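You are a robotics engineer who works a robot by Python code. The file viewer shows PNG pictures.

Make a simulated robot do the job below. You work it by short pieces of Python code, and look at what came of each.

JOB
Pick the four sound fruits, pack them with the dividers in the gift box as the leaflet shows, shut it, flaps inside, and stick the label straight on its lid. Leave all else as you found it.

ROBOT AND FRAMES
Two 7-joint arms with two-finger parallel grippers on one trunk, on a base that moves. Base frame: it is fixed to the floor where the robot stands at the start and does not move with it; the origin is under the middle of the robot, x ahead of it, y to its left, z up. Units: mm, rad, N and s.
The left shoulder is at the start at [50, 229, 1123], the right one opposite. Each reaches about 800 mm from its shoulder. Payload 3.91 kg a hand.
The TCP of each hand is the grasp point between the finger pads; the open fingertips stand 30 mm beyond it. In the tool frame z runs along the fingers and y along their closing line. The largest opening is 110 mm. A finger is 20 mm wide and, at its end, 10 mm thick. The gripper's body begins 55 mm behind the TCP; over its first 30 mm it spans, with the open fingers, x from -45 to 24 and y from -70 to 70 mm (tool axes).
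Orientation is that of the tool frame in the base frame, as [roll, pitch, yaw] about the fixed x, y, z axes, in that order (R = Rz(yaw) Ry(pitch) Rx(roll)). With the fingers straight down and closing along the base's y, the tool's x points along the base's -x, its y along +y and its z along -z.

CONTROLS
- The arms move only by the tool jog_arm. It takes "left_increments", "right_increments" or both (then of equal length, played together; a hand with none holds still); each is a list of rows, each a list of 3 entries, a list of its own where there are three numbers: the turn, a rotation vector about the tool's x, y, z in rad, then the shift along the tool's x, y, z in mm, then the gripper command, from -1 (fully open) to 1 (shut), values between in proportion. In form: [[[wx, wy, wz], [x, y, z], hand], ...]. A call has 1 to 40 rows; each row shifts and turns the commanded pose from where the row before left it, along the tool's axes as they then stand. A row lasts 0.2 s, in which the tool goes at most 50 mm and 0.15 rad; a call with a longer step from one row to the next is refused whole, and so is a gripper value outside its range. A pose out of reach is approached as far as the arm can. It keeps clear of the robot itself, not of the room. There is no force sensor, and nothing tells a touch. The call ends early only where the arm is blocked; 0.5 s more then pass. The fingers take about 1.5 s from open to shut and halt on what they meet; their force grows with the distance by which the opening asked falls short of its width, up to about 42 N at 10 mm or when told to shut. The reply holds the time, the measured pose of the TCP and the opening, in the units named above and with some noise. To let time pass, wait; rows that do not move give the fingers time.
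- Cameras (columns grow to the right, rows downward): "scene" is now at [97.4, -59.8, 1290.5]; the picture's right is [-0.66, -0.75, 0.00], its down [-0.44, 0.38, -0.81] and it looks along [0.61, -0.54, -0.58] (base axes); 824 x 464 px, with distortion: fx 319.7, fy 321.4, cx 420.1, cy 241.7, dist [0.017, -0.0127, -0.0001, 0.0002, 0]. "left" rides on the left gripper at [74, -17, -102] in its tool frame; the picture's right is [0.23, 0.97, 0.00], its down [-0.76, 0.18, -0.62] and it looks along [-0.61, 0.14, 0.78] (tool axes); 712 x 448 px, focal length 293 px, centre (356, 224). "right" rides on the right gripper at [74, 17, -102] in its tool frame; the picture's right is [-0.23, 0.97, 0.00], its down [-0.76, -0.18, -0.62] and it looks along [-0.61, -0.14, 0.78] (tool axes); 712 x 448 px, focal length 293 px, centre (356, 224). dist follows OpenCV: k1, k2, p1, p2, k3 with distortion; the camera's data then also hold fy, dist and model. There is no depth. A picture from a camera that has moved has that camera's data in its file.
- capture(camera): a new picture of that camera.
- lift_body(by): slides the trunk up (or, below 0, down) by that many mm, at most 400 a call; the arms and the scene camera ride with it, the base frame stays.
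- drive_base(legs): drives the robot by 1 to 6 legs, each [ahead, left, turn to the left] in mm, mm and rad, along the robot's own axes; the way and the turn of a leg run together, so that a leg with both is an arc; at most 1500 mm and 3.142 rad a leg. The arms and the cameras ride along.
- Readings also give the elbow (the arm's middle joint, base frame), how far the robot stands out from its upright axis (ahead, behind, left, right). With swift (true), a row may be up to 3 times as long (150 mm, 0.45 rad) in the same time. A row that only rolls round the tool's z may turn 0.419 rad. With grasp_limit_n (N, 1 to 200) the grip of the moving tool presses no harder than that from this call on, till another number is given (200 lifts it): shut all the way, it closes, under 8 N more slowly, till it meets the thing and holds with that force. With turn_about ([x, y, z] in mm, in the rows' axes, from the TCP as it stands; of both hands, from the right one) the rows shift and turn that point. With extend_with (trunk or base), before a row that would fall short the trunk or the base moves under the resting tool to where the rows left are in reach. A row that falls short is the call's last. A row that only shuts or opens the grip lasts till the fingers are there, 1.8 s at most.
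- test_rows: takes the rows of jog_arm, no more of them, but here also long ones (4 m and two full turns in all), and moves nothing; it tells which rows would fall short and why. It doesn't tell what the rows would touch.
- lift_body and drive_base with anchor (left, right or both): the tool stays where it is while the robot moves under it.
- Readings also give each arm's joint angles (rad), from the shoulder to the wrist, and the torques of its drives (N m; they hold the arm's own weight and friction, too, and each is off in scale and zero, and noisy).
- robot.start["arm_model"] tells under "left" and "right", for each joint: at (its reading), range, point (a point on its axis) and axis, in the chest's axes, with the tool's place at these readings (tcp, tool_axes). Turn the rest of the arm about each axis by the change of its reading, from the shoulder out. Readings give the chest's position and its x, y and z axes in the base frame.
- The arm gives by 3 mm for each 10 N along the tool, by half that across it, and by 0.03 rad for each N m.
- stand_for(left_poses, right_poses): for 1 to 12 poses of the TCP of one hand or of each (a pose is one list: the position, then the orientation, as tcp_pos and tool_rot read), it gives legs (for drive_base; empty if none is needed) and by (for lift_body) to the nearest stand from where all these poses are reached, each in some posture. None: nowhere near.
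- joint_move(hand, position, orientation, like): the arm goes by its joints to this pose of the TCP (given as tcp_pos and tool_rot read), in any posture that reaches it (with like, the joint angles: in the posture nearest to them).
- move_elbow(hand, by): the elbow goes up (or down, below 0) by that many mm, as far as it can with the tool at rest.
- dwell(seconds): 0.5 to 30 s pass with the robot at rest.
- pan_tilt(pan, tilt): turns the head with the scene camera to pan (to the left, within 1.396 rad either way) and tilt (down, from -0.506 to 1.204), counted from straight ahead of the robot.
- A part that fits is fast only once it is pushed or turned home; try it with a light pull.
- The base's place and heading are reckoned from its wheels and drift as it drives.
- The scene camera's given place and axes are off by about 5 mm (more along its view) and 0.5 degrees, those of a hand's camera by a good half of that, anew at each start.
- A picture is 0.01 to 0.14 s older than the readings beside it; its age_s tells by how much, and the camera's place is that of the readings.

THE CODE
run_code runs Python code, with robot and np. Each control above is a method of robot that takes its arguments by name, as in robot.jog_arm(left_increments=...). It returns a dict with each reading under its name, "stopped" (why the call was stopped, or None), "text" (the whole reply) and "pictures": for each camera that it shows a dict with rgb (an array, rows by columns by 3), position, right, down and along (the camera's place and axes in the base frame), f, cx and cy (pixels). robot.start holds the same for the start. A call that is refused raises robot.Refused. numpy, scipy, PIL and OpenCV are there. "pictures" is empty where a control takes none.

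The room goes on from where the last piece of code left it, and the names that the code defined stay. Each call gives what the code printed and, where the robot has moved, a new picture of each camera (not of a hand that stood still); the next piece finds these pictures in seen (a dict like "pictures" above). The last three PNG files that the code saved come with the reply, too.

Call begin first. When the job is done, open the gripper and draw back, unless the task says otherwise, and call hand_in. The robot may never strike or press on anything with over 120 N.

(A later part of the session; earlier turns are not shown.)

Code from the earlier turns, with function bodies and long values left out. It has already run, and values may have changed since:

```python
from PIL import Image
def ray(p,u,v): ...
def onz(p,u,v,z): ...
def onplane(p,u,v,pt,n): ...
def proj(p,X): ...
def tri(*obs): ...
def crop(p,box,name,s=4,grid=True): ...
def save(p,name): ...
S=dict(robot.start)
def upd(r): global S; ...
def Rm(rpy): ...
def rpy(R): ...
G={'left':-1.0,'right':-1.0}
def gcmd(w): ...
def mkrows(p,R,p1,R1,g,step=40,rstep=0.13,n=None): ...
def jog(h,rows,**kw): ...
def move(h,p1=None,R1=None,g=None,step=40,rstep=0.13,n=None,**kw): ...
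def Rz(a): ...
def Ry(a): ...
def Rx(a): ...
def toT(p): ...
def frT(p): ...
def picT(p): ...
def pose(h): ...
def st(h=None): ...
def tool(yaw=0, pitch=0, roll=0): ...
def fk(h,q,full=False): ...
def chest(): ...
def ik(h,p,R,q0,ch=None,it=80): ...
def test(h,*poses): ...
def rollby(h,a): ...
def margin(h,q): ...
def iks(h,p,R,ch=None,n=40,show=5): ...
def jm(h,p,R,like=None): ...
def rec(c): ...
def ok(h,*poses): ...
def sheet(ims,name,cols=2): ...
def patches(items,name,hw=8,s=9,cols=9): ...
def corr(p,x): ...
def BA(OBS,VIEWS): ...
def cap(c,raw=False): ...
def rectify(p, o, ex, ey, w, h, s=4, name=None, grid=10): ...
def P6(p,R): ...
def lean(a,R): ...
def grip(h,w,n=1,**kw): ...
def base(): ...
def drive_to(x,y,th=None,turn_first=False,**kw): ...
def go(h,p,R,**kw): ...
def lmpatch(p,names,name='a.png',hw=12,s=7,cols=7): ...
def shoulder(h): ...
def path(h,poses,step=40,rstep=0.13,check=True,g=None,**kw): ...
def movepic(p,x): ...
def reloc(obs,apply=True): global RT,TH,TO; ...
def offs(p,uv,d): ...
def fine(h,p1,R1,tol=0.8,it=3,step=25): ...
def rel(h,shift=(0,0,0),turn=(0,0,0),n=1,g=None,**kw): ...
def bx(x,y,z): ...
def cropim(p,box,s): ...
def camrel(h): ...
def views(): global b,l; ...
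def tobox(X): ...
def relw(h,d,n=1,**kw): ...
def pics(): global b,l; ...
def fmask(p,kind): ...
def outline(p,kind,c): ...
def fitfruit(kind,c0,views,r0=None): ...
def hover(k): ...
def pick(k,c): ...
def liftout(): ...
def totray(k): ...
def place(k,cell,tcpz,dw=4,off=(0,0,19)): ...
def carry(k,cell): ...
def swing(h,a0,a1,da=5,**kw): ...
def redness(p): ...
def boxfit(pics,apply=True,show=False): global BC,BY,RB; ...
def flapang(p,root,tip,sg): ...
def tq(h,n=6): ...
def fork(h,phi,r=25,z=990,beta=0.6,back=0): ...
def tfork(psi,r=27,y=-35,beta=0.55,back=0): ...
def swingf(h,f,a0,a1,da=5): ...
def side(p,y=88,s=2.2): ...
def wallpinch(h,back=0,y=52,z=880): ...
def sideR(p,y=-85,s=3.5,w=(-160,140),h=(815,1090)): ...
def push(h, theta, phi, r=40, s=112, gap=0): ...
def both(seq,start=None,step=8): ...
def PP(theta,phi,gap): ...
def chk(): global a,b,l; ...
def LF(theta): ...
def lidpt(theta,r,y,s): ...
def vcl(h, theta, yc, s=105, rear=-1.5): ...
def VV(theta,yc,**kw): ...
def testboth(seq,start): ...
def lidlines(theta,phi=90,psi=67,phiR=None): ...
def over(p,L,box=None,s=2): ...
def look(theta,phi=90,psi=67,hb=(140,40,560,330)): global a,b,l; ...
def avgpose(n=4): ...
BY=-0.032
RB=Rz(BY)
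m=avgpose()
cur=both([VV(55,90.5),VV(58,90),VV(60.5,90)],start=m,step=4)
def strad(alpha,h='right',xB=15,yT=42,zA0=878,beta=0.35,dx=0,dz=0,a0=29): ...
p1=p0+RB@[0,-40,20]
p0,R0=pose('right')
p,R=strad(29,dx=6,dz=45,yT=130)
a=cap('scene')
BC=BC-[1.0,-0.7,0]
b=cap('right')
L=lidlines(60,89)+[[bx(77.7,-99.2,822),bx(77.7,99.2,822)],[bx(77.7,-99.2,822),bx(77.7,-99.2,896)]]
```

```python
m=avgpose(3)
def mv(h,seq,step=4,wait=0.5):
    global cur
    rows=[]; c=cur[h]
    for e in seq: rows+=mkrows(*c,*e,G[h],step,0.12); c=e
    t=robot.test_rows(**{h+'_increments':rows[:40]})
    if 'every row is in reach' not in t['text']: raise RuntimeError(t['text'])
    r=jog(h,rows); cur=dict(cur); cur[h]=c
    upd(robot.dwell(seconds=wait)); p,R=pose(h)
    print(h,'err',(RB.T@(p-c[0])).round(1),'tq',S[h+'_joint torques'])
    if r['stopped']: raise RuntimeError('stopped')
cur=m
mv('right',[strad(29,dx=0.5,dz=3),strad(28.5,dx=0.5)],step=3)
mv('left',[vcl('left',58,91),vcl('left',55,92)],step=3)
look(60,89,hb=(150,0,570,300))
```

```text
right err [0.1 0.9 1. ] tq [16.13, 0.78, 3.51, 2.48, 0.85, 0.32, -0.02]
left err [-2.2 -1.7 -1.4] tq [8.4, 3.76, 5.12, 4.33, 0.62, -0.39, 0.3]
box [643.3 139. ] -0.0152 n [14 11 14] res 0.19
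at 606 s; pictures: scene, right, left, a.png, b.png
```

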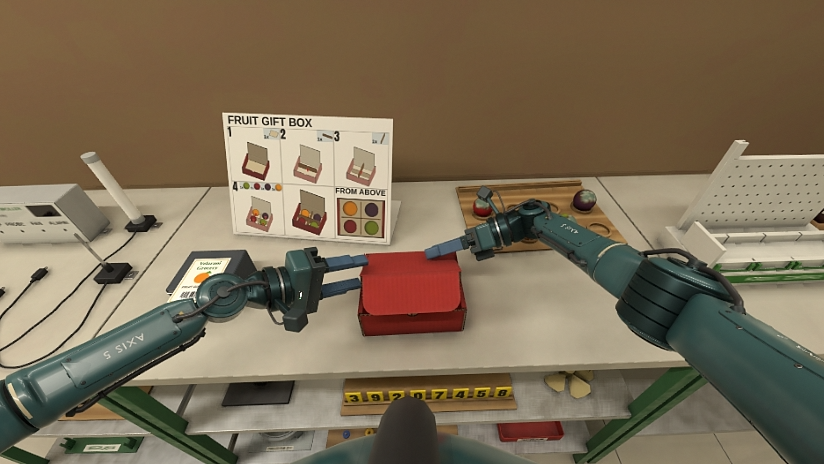

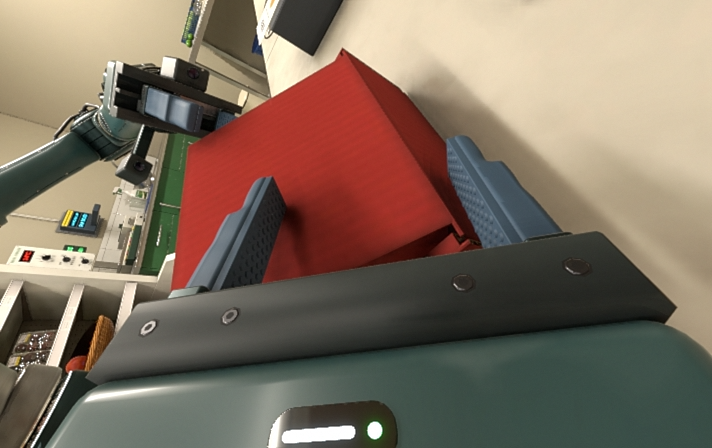

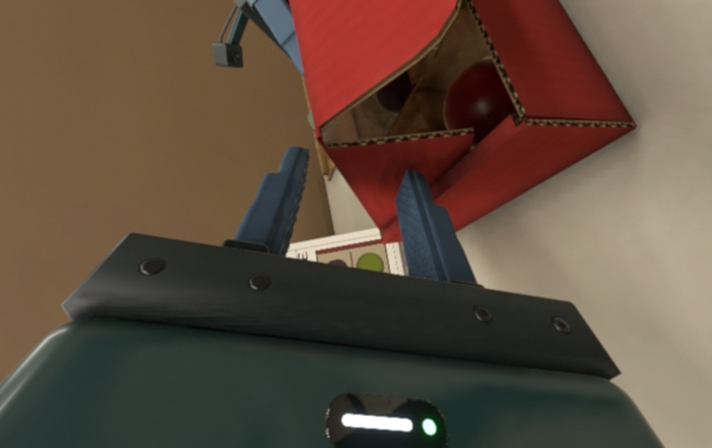

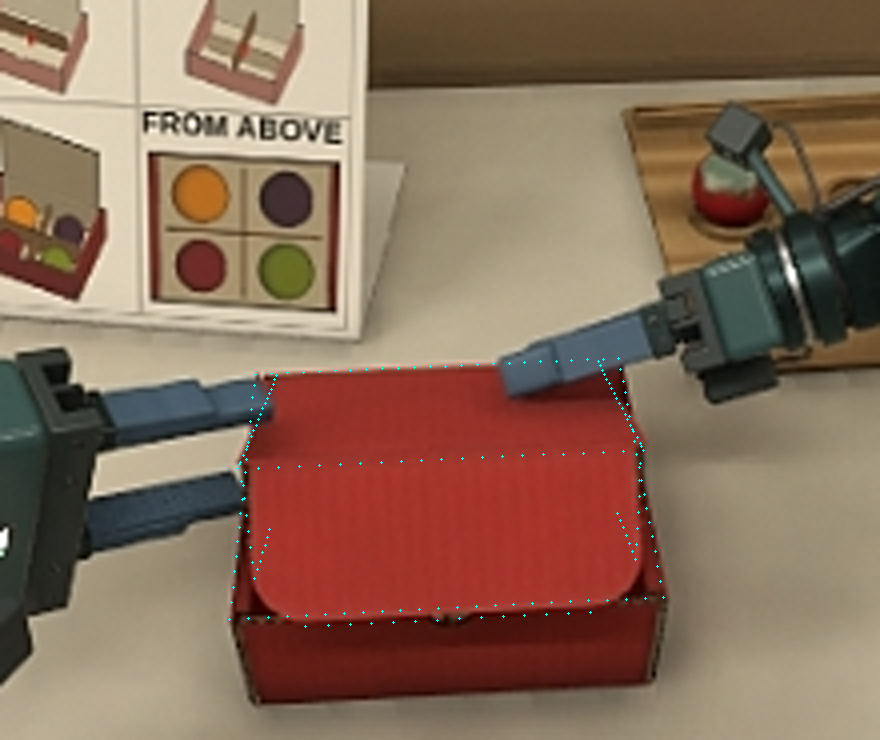

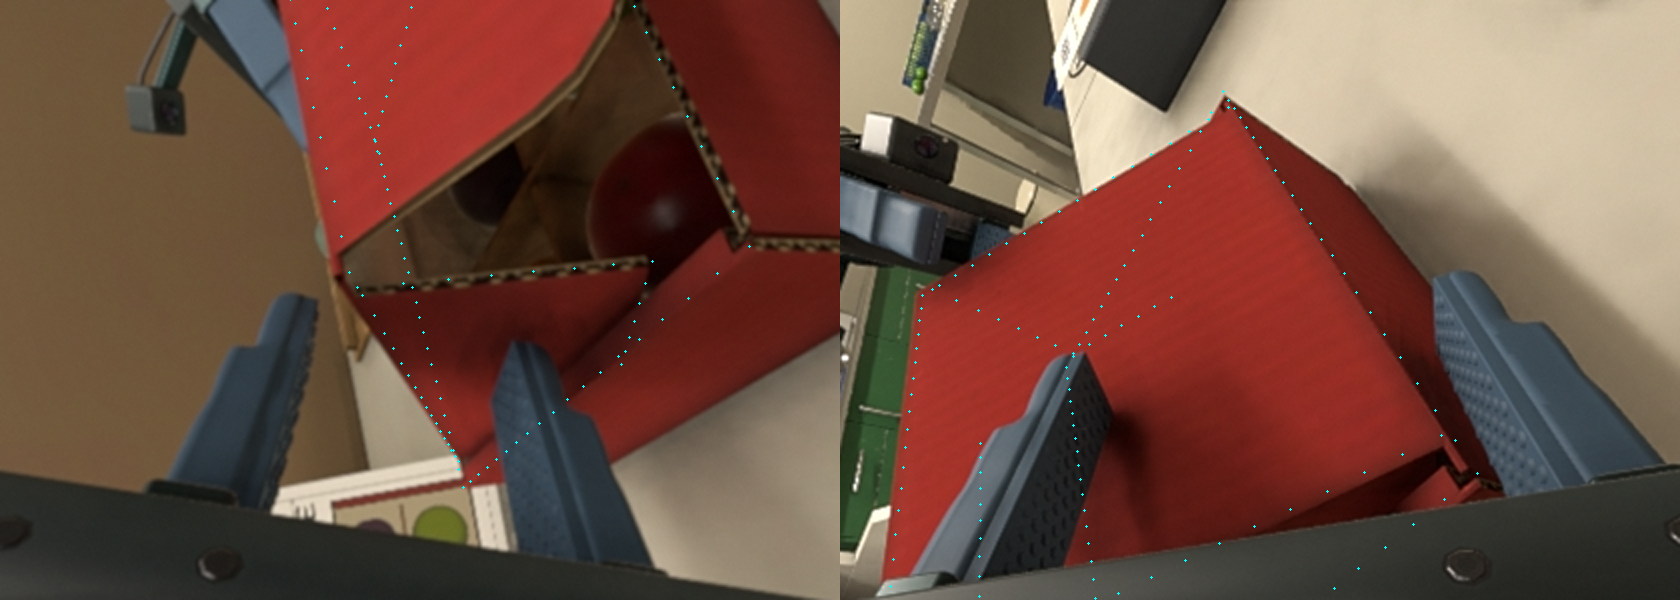

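```python
a=cap('scene'); boxfit([a],apply=True); BC=BC-[1.0,-0.7,0]
def tuckp(alpha,psi,r=46,y=-58,gap=0,yaw=-0.5,dl=0.09):
    al=np.radians(alpha); ga=np.radians(psi-alpha)
    C=np.array([76-149.5*np.cos(al),y,896+149.5*np.sin(al)]); d=np.array([-np.cos(ga),0,-np.sin(ga)]); no=np.array([-np.sin(ga),0,np.cos(ga)])
    P=C+r*d+(1.5+gap)*no
    Rb=tool(yaw,np.pi/2-dl,np.pi)
    cs=[Rb@[-10,j,30] for j in(-10,10)]; c=max(cs,key=lambda c:c[0])
    return bx(*(P-c)),RB@Rb
p0,R0=vcl('left',55,140); p1,R1=tuckp(30.5,67,gap=45)
mid=(bx(-150,130,990),RB@tool(-0.85,np.pi/2-0.2,np.pi))
print(tobox(p1),ok('left',(p0,R0),(p0+[-10,0,30],R0),mid,(p1,R1),tuckp(30.5,67),tuckp(30.5,107),tuckp(22,107)))
path('left',[(p0,R0)],step=12)
path('left',[(p0+[-10,0,30],R0),mid],step=25)
grip('left',0); st('left')
```

```text
box [643.3 139. ] -0.0136 n [14 10 14] res 0.17
[-147.677  -52.882  994.55 ] True
path err left [2.066 0.458 2.322] 0.007
left [494.  271.7 990.2] z [ 0.64  -0.742 -0.199] y [-0.756 -0.654  0.008] w 0.0 q [-0.03  1.1  -0.7   2.28 -0.53 -0.16 -1.83] el [ 203.  655. 1090.]
t 611.9 base [112.5 154.3] -0.063 chest [ 112.  159. 1239.] stopped None
at 612 s; pictures: scene, left
```

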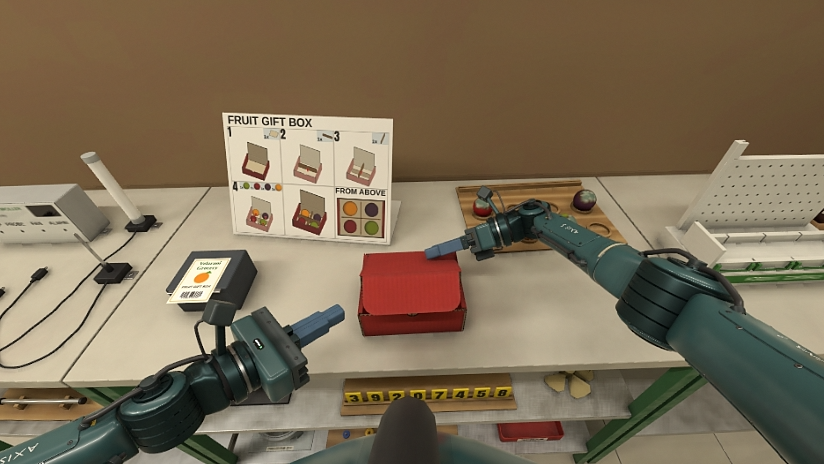

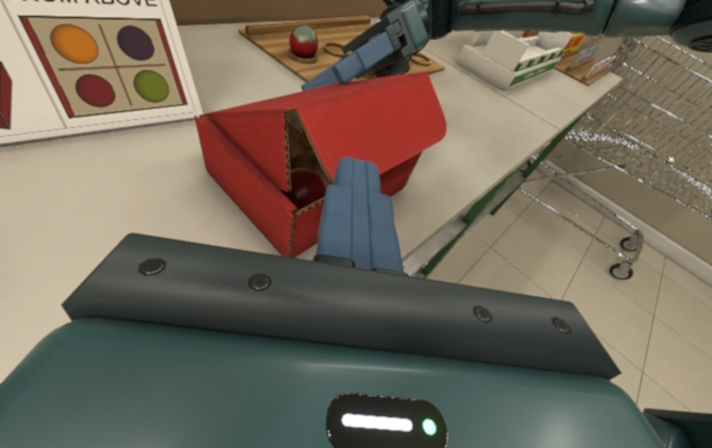

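```python
l=cap('left'); im1=over(l,lidlines(59.5,89,67),(170,40,500,270),3)
path('left',[tuckp(30.5,67,gap=45),tuckp(30.5,67,gap=10)],step=20)
st('left')
l=cap('left'); im2=over(l,lidlines(59.5,89,67),(120,20,560,300),2.5)
Image.fromarray(im1).save('a.png'); Image.fromarray(im2).save('b.png')
```

```text
left [515.2  87.4 964. ] z [ 0.868 -0.49  -0.086] y [-0.492 -0.871 -0.005] w 0.0 q [ 0.08  0.26 -0.99  1.96 -0.93 -0.66 -2.04] el [216. 447. 940.]
t 614.7 base [112.5 154.3] -0.063 chest [ 112.  159. 1240.] stopped None
at 615 s; pictures: scene, left, a.png, b.png
```

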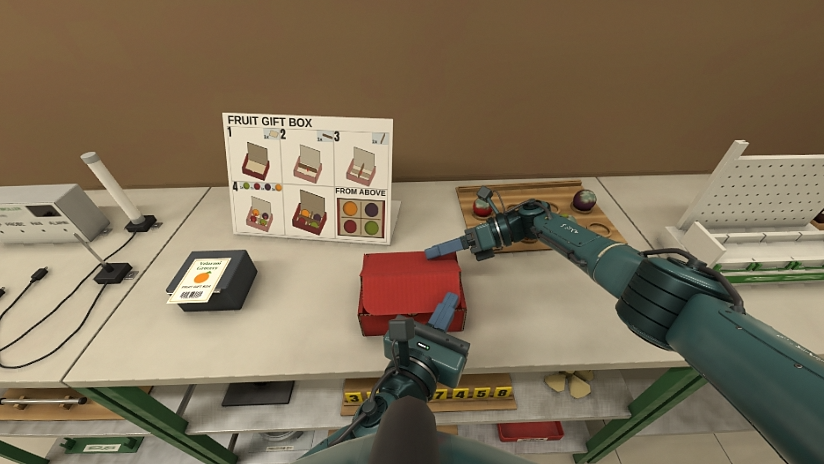

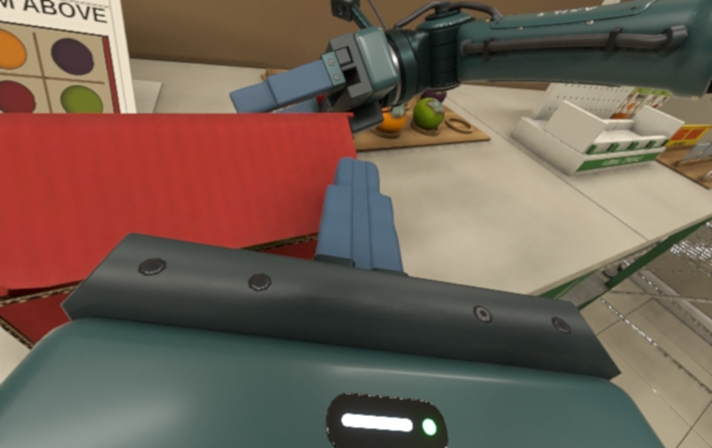

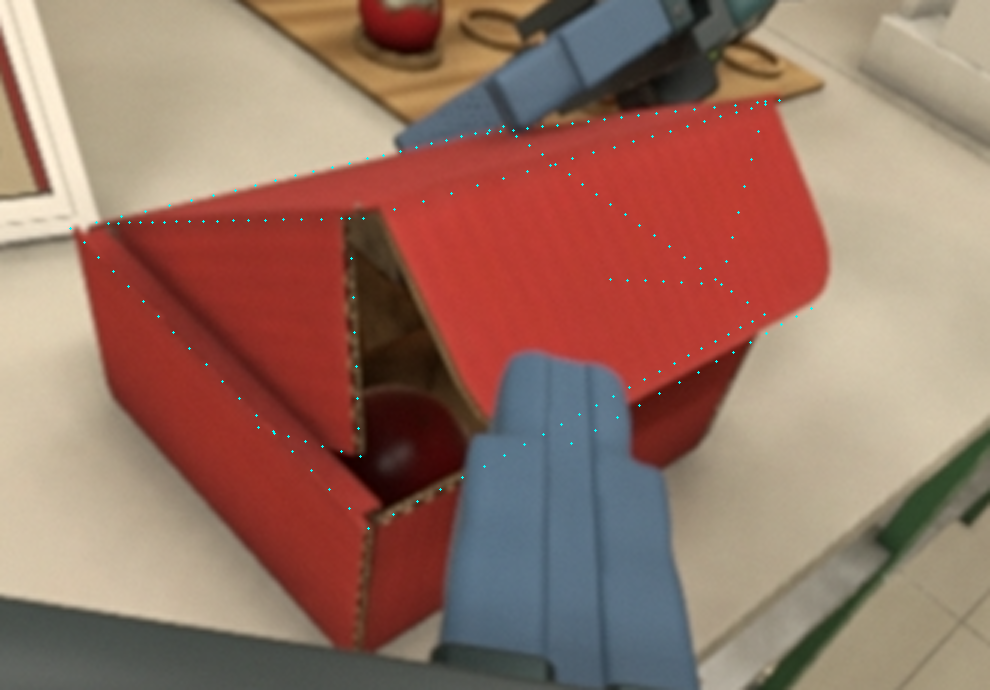

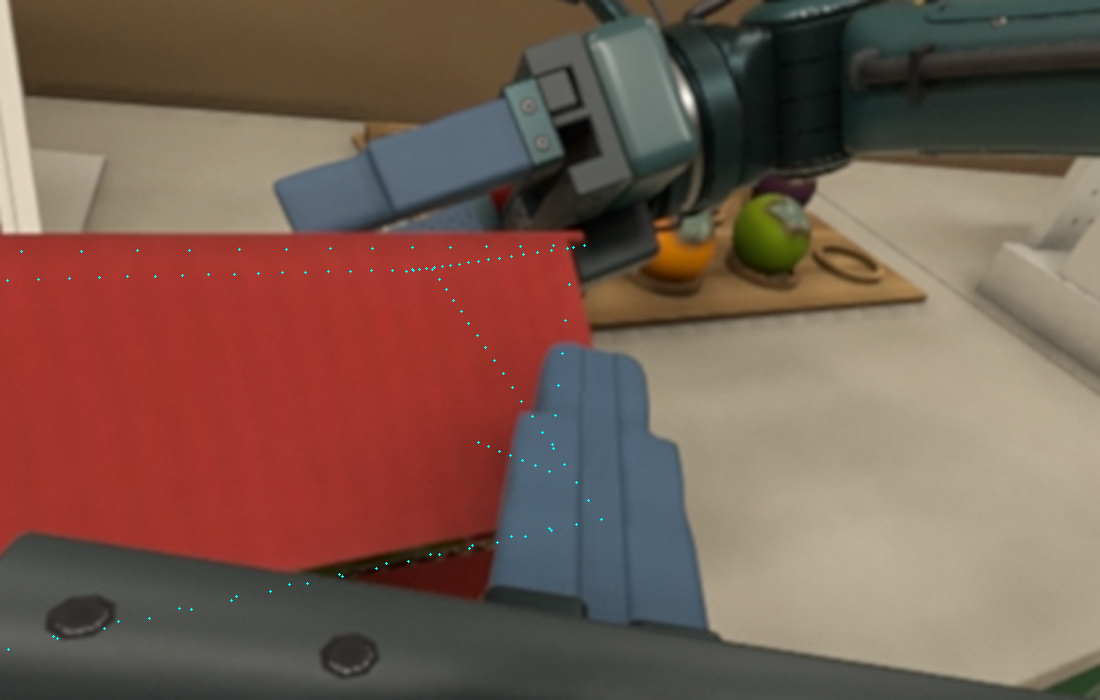

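```python
cur['left']=avgpose(2)['left']
mv('left',[tuckp(31,p) for p in (67,72,77,82,87,92)],step=4)
def look2(theta,psi):
    global a,l,b
    a=cap('scene'); boxfit([a],apply=False); l=cap('left'); b=cap('right'); L=lidlines(theta,89,psi)
    Image.fromarray(over(a,L,(330,220,500,350),5)).save('a.png')
    Image.fromarray(np.hstack([over(l,L,(0,0,450,330),2),over(b,L,(100,0,550,330),2)])).save('b.png')
look2(59.5,92)
```

```text
left err [-2.   0.3  0.4] tq [5.49, -2.29, 1.56, 6.34, -0.2, 0.33, 0.27]
box [643.4 138.9] -0.0144 n [ 5 14 14] res 0.22
at 619 s; pictures: scene, left, a.png, b.png
```

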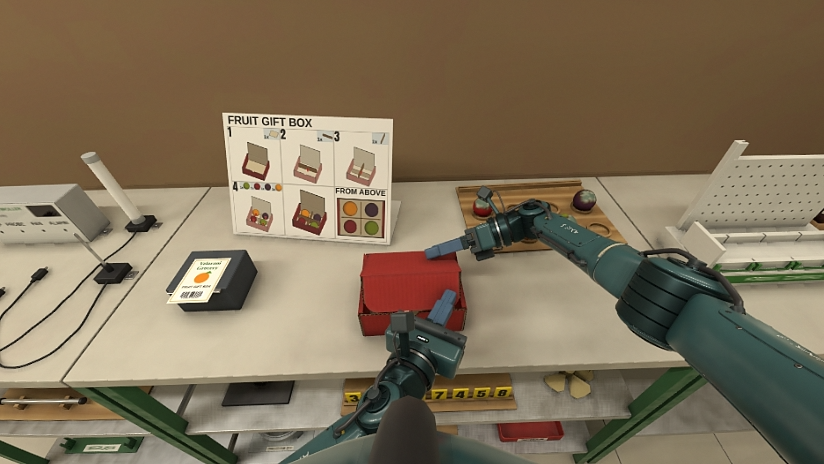

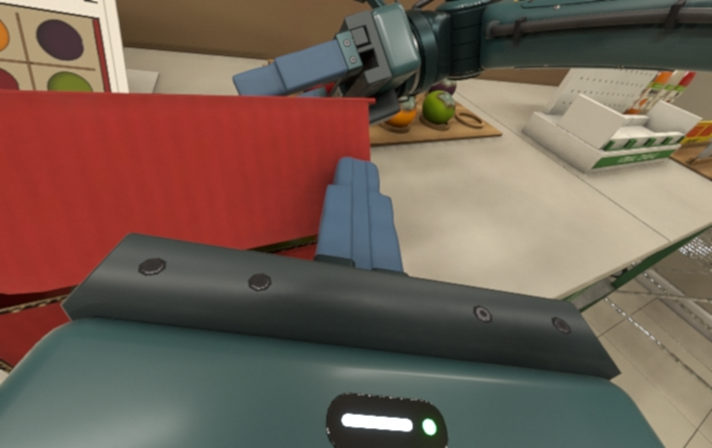

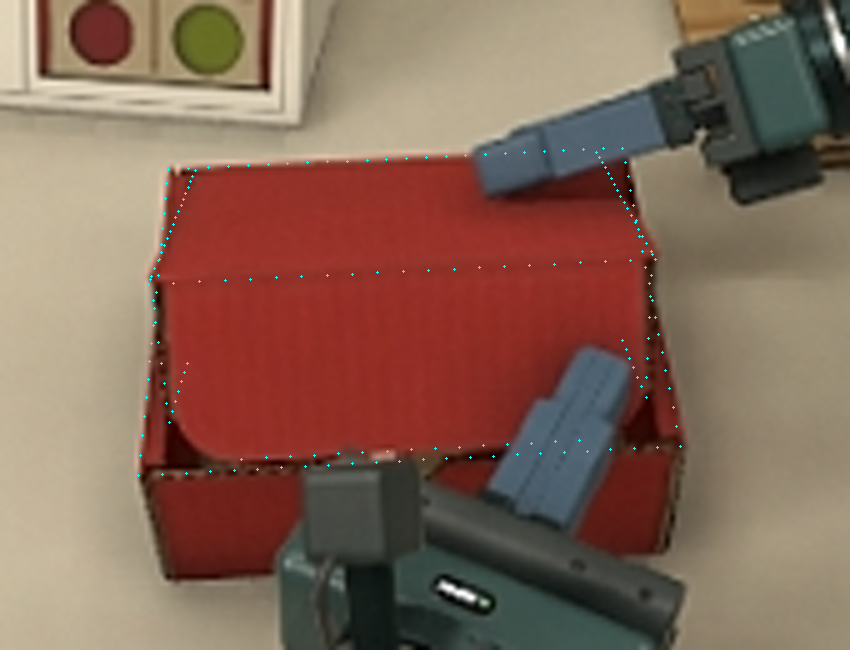

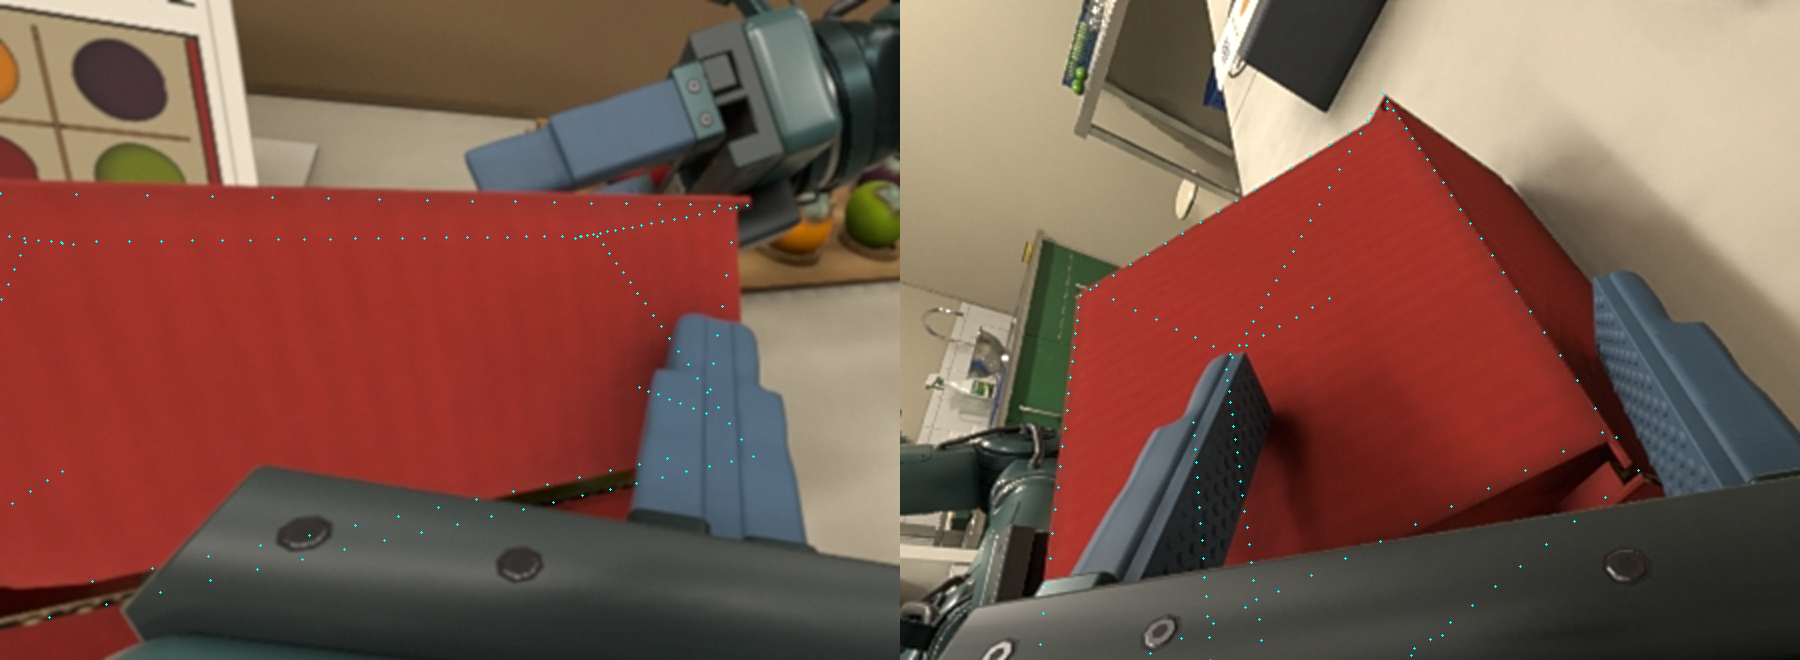

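```python
mv('left',[tuckp(31,p) for p in (96,100,104,107,110)],step=3)
look2(59.5,106)
```

```text
left err [-0.8 -0.3 -0.7] tq [5.85, -3.11, 1.86, 6.01, -0.16, 0.25, 0.3]
box [644.9 138.8] -0.0065 n [ 4 13 11] res 0.17
at 621 s; pictures: scene, left, a.png, b.png
```

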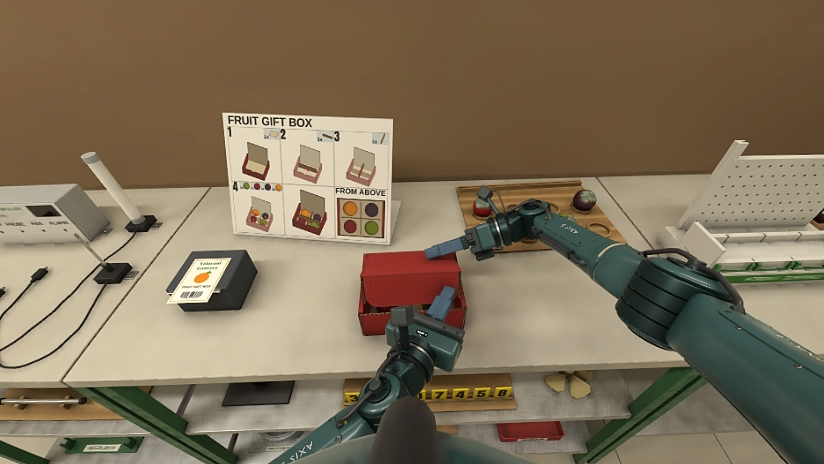

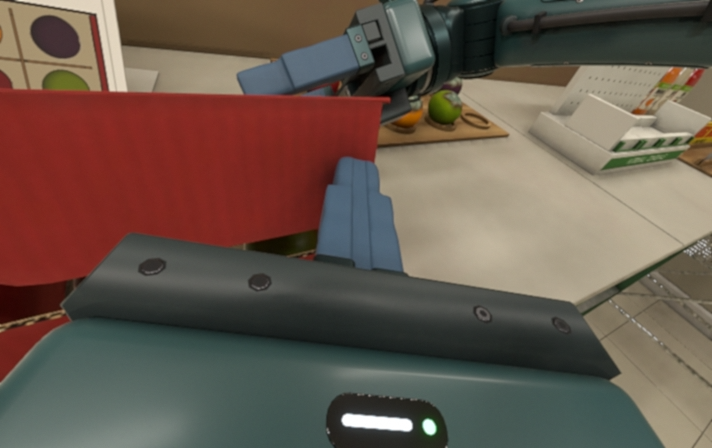

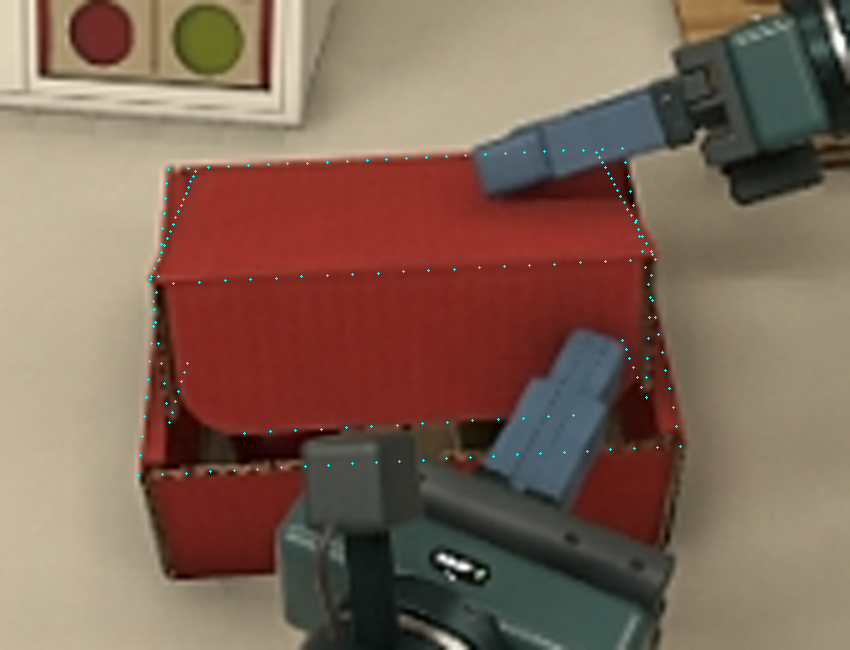

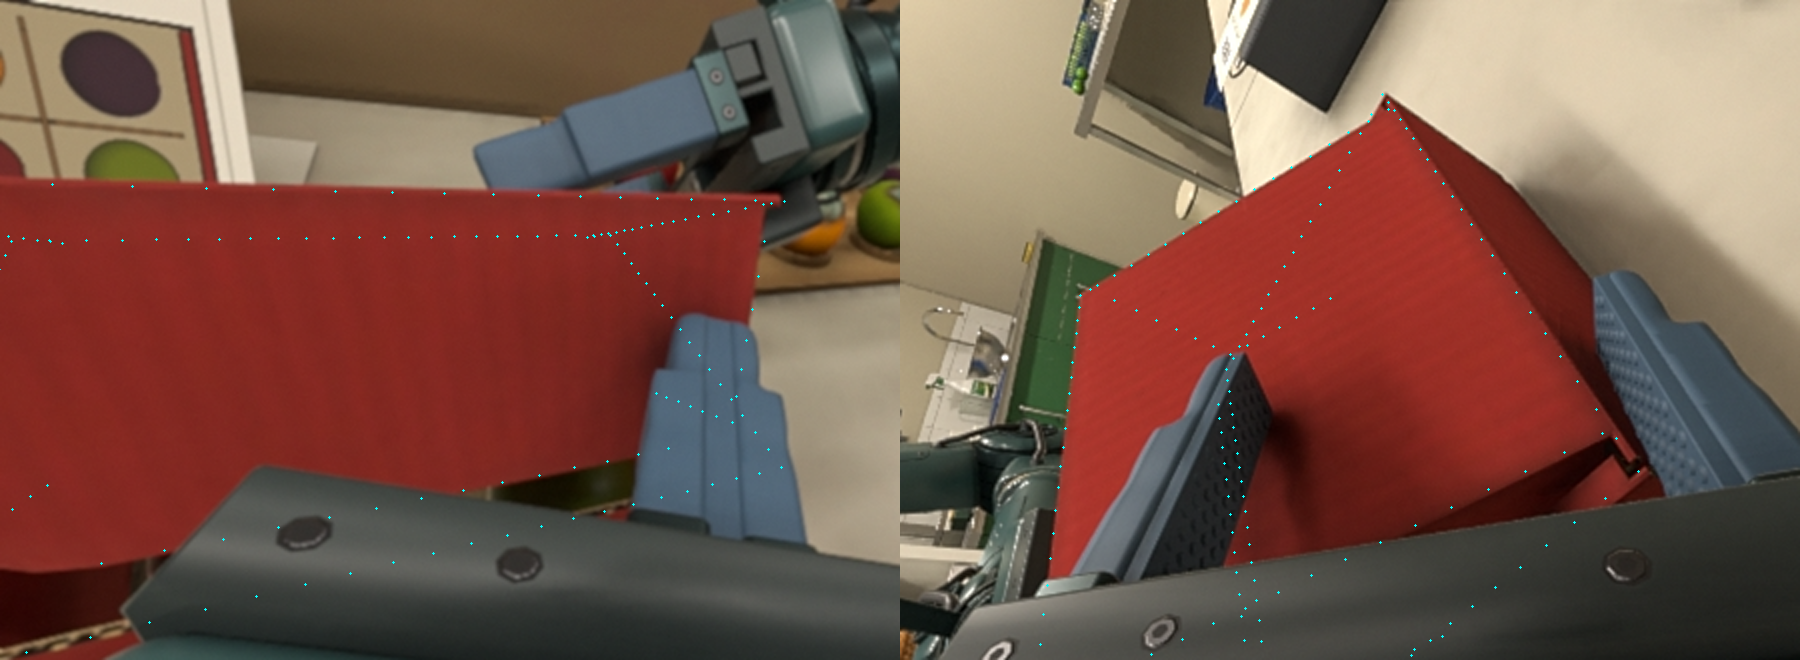

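```python
seq=[{'left':tuckp(al,111.5),'right':strad(al-2.5,dx=0.5)} for al in (31,29.5,28,26.5,25,23.5,22.5)]
cur=both(seq,start=cur,step=3)
look2(67.5,107)
```

```text
left err [-1.8  0.4 -0.5] tq [5.7, -2.33, 2.34, 6.2, -0.19, -0.21, 0.29]
right err [-0.2  0.8  1.1] tq [13.93, 1.01, 2.13, 2.07, 0.3, 0.57, -0.02]
box [644.4 138.8] -0.0109 n [ 6 14 12] res 0.23
at 625 s; pictures: scene, right, left, a.png, b.png
```

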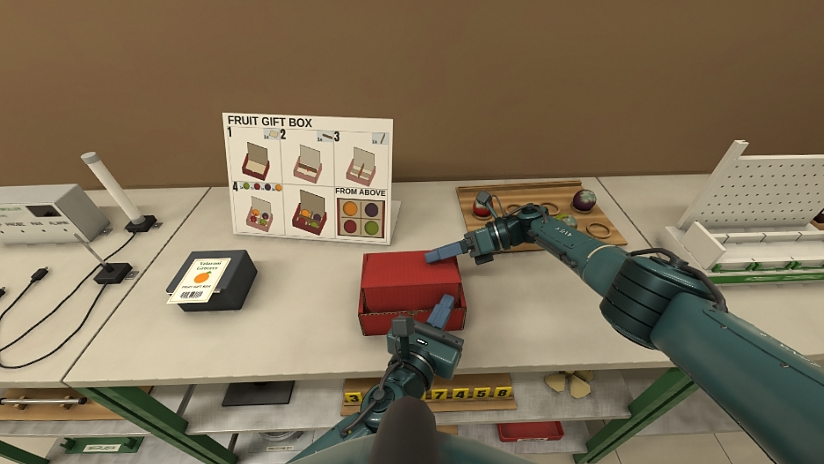

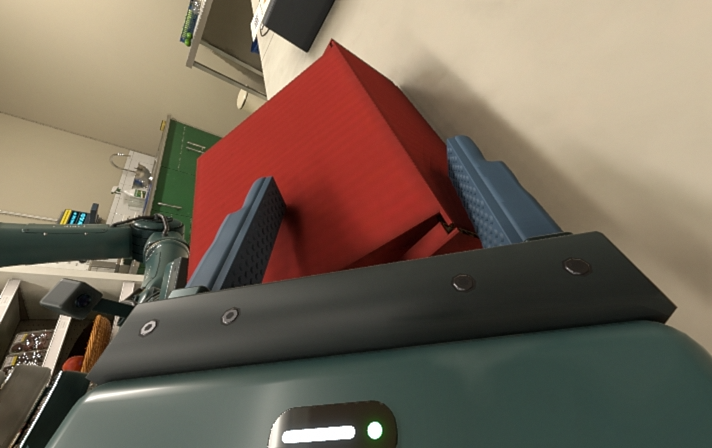

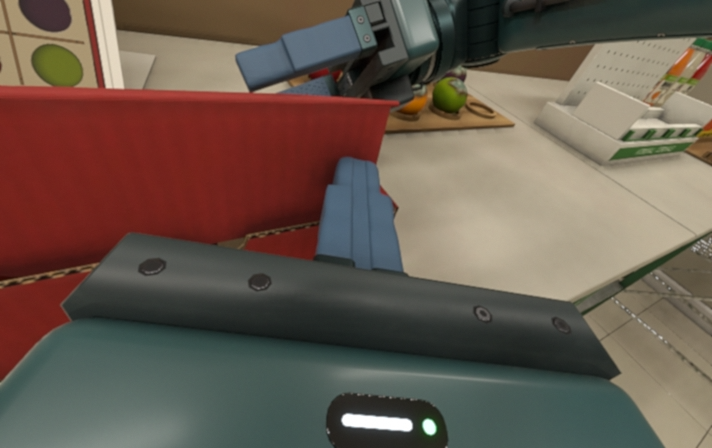

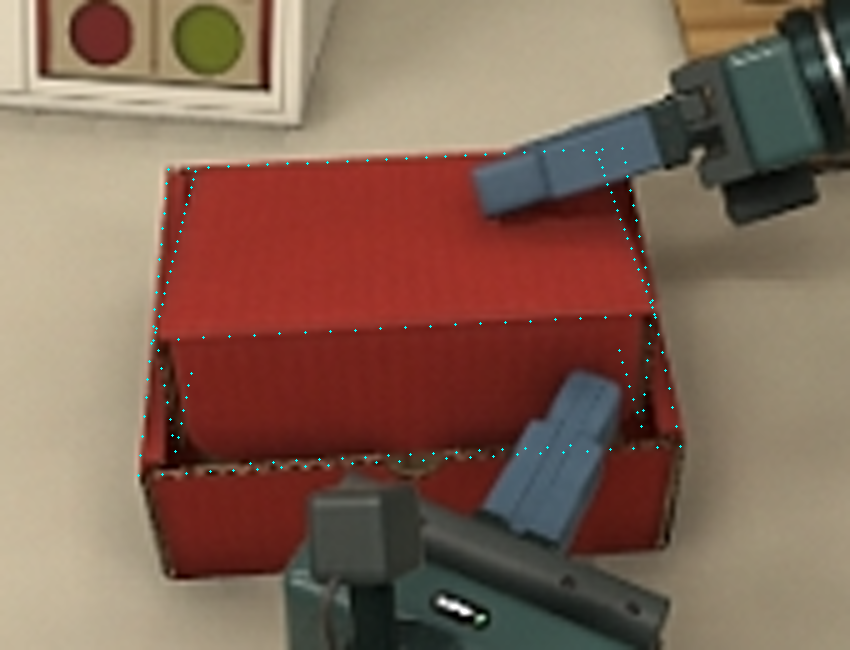

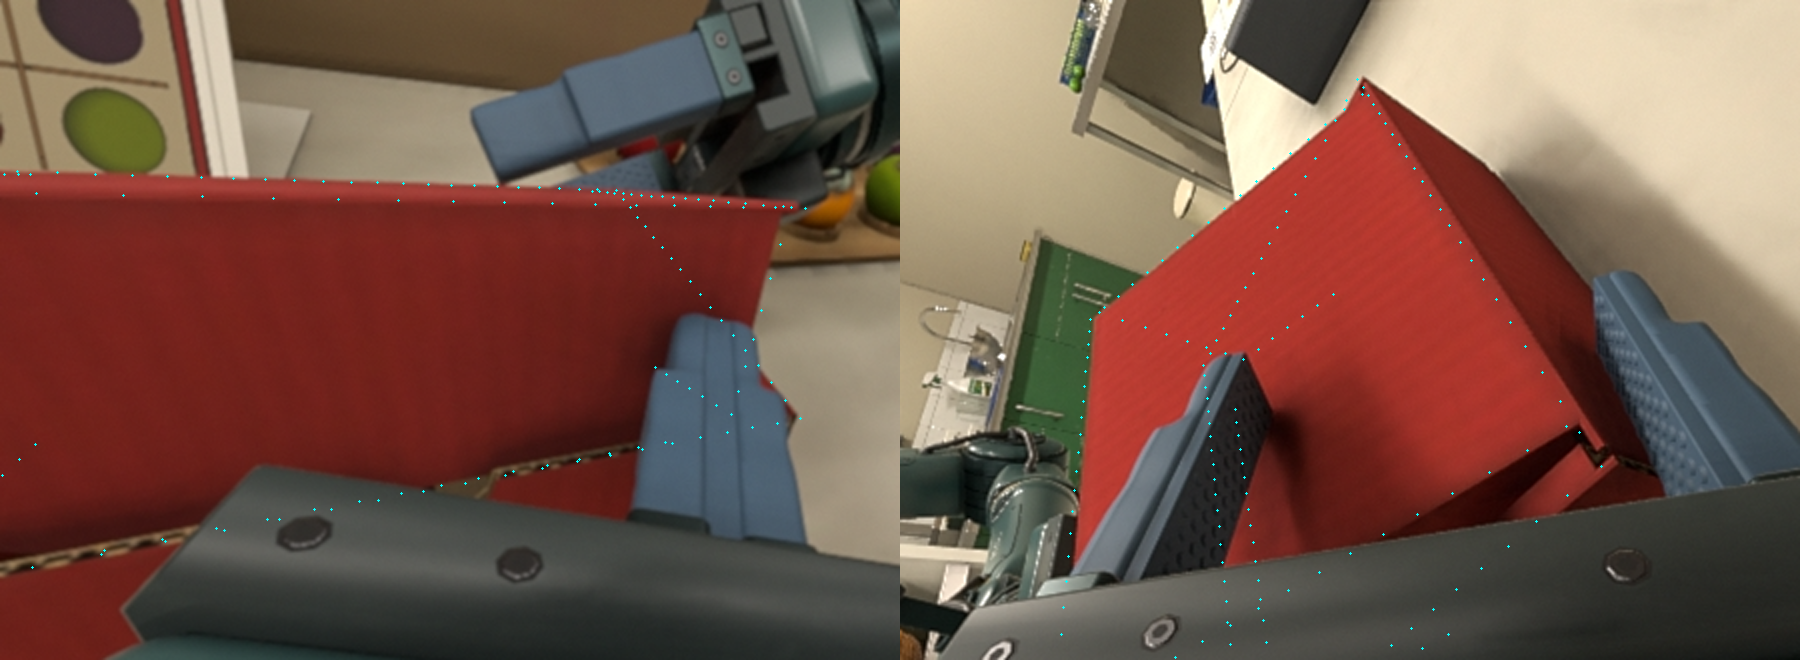

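```python
p,R=cur['left']
mv('left',[(p+RB@[-8,0,1],R),(p+RB@[-40,10,10],R)],step=6)
mv('right',[strad(al,dx=1.5) for al in (18,15,12)],step=3)
mv('left',[(bx(-190,60,960),RB@tool(-0.5,np.pi/2-0.2,np.pi))],step=20)
look2(76,100)
```

```text
left err [0.6 1.1 1.4] tq [3.41, -3.0, 0.38, 7.02, -0.21, 0.48, 0.29]
right err [-0.9 -0.3  3.5] tq [12.35, 0.6, 0.71, 1.51, -0.34, 0.3, -0.03]
left err [1.4 0.3 0.4] tq [2.15, 0.82, 1.05, 6.76, -0.27, 0.56, 0.29]
box [644.8 138.9] -0.0094 n [14 14 12] res 0.27
at 632 s; pictures: scene, right, left, a.png, b.png
```

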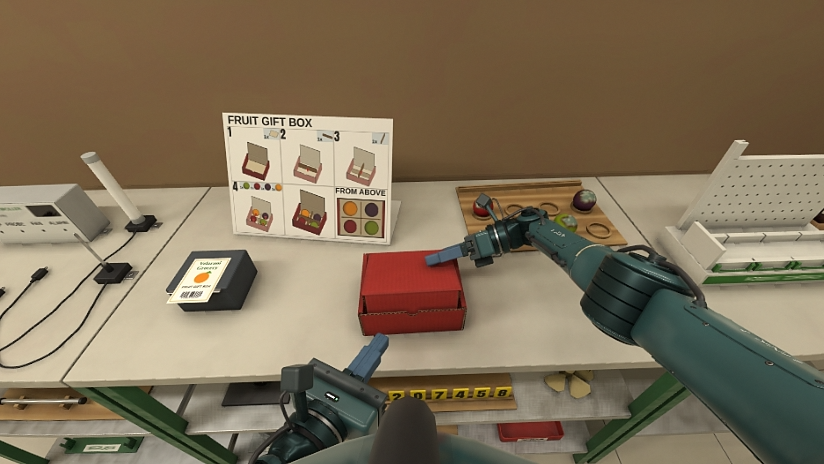

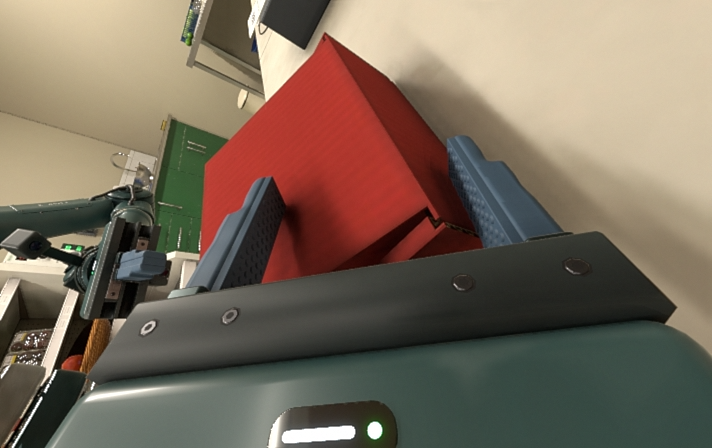

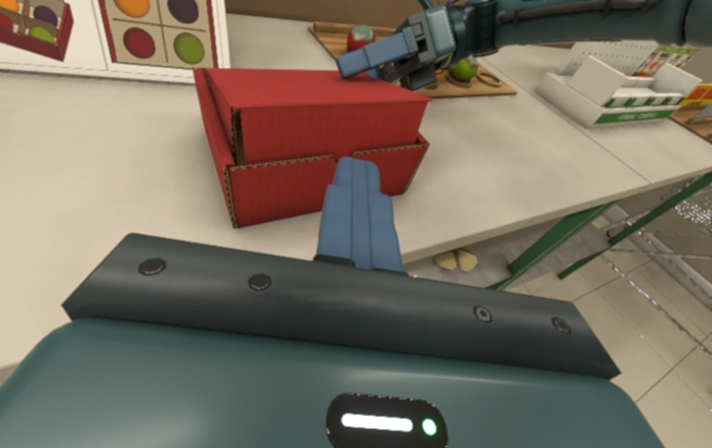

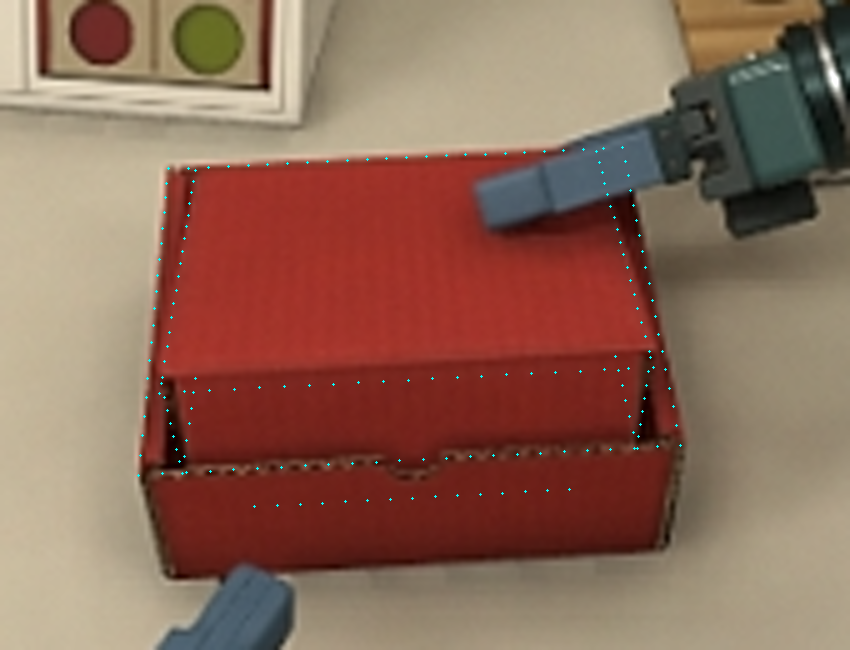

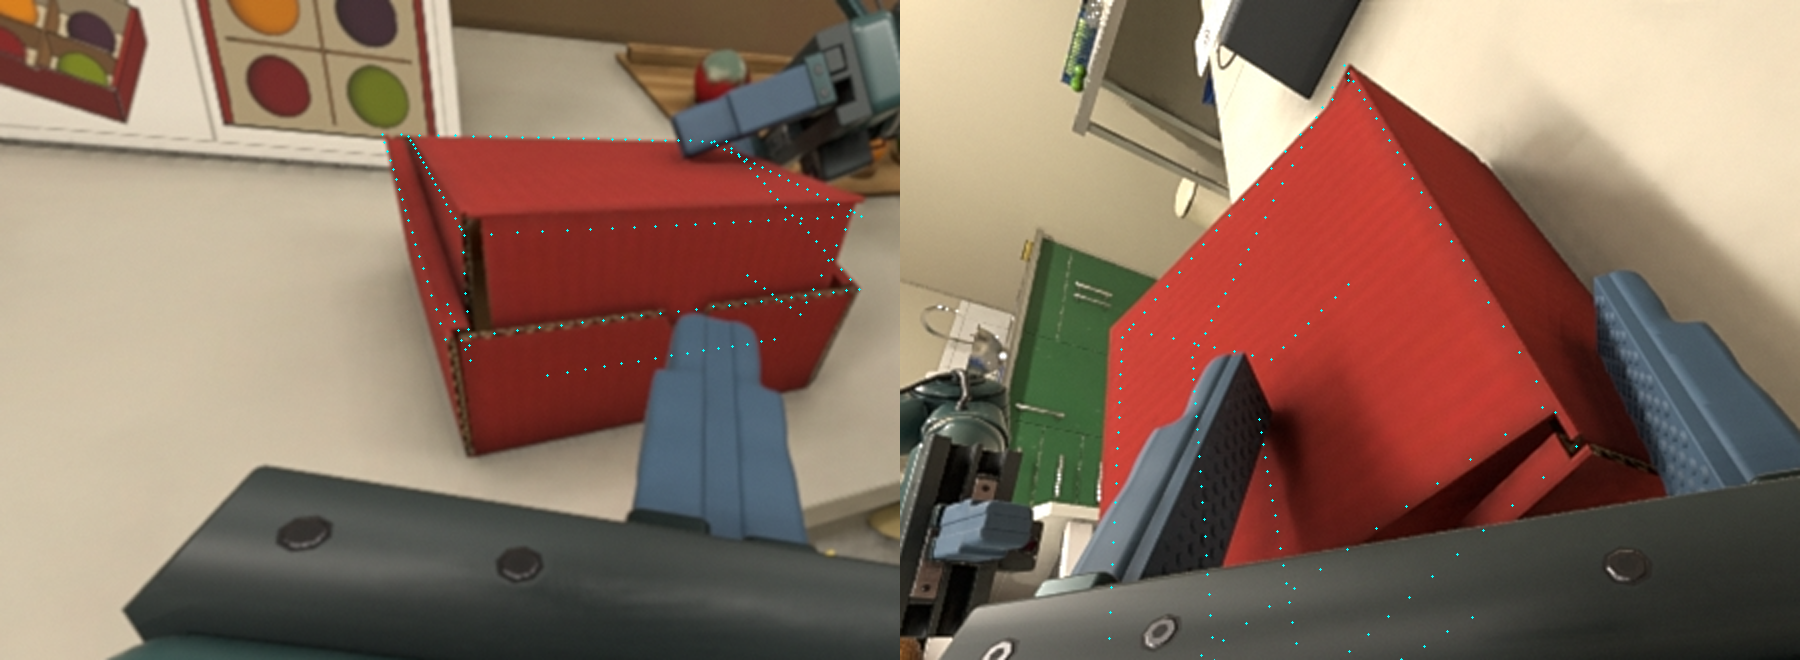

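```python
a=cap('scene'); boxfit([a],apply=True); BC=BC-[1.0,-0.7,0]
RP=tool(-0.5,0.9,np.pi)
def pressp(x,y,z,Rb=None):
    Rb=RP if Rb is None else Rb
    cs=np.array([Rb@[i,j,30] for i in(-10,10) for j in(-10,10)]); zm=cs[:,2].min(); c=cs[cs[:,2]<zm+0.5].mean(0)
    return bx(*(np.array([x,y,z])-c)),RB@Rb
print(ok('left',pressp(-130,40,975),pressp(-48,15,955),pressp(-52,15,895)))
path('left',[pressp(-130,40,975),pressp(-48,15,955),pressp(-48,15,942)],step=20)
cur['left']=avgpose(2)['left']; st('left'); print(S['left_joint torques'])
for z in (936,930,924,918):
    mv('left',[pressp(-48-(936-z)*0.15,15,z)],step=3)
look2(81,95)
```

```text
box [644.5 138.9] -0.0114 n [14 14 12] res 0.29
True
left [577.6 164.  968.7] z [ 0.679 -0.381 -0.627] y [-0.486 -0.874  0.004] w 0.0 q [ 0.46  0.43 -0.88  2.07  0.16 -1.23 -2.51] el [324. 490. 987.]
t 635.2 base [112.5 154.3] -0.063 chest [ 111.  159. 1240.] stopped None
[8.56, -0.62, 3.12, 5.41, -0.13, 0.79, 0.28]
left err [ 0.4 -0.2 -1. ] tq [8.28, -0.87, 3.17, 5.48, -0.14, 0.82, 0.27]
left err [ 1.3  0.4 -0.1] tq [8.0, -0.17, 2.83, 5.1, -0.04, 0.58, 0.3]
left err [ 1.5  1.3 -0.7] tq [7.76, -0.67, 2.56, 5.02, 0.05, 0.57, 0.28]
left err [ 1.4 -0.1 -0.5] tq [7.46, -0.41, 2.62, 5.03, 0.03, 0.6, 0.28]
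box [644.2 139.4] -0.0111 n [14  0 12] res 0.2
at 641 s; pictures: scene, left, a.png, b.png
```

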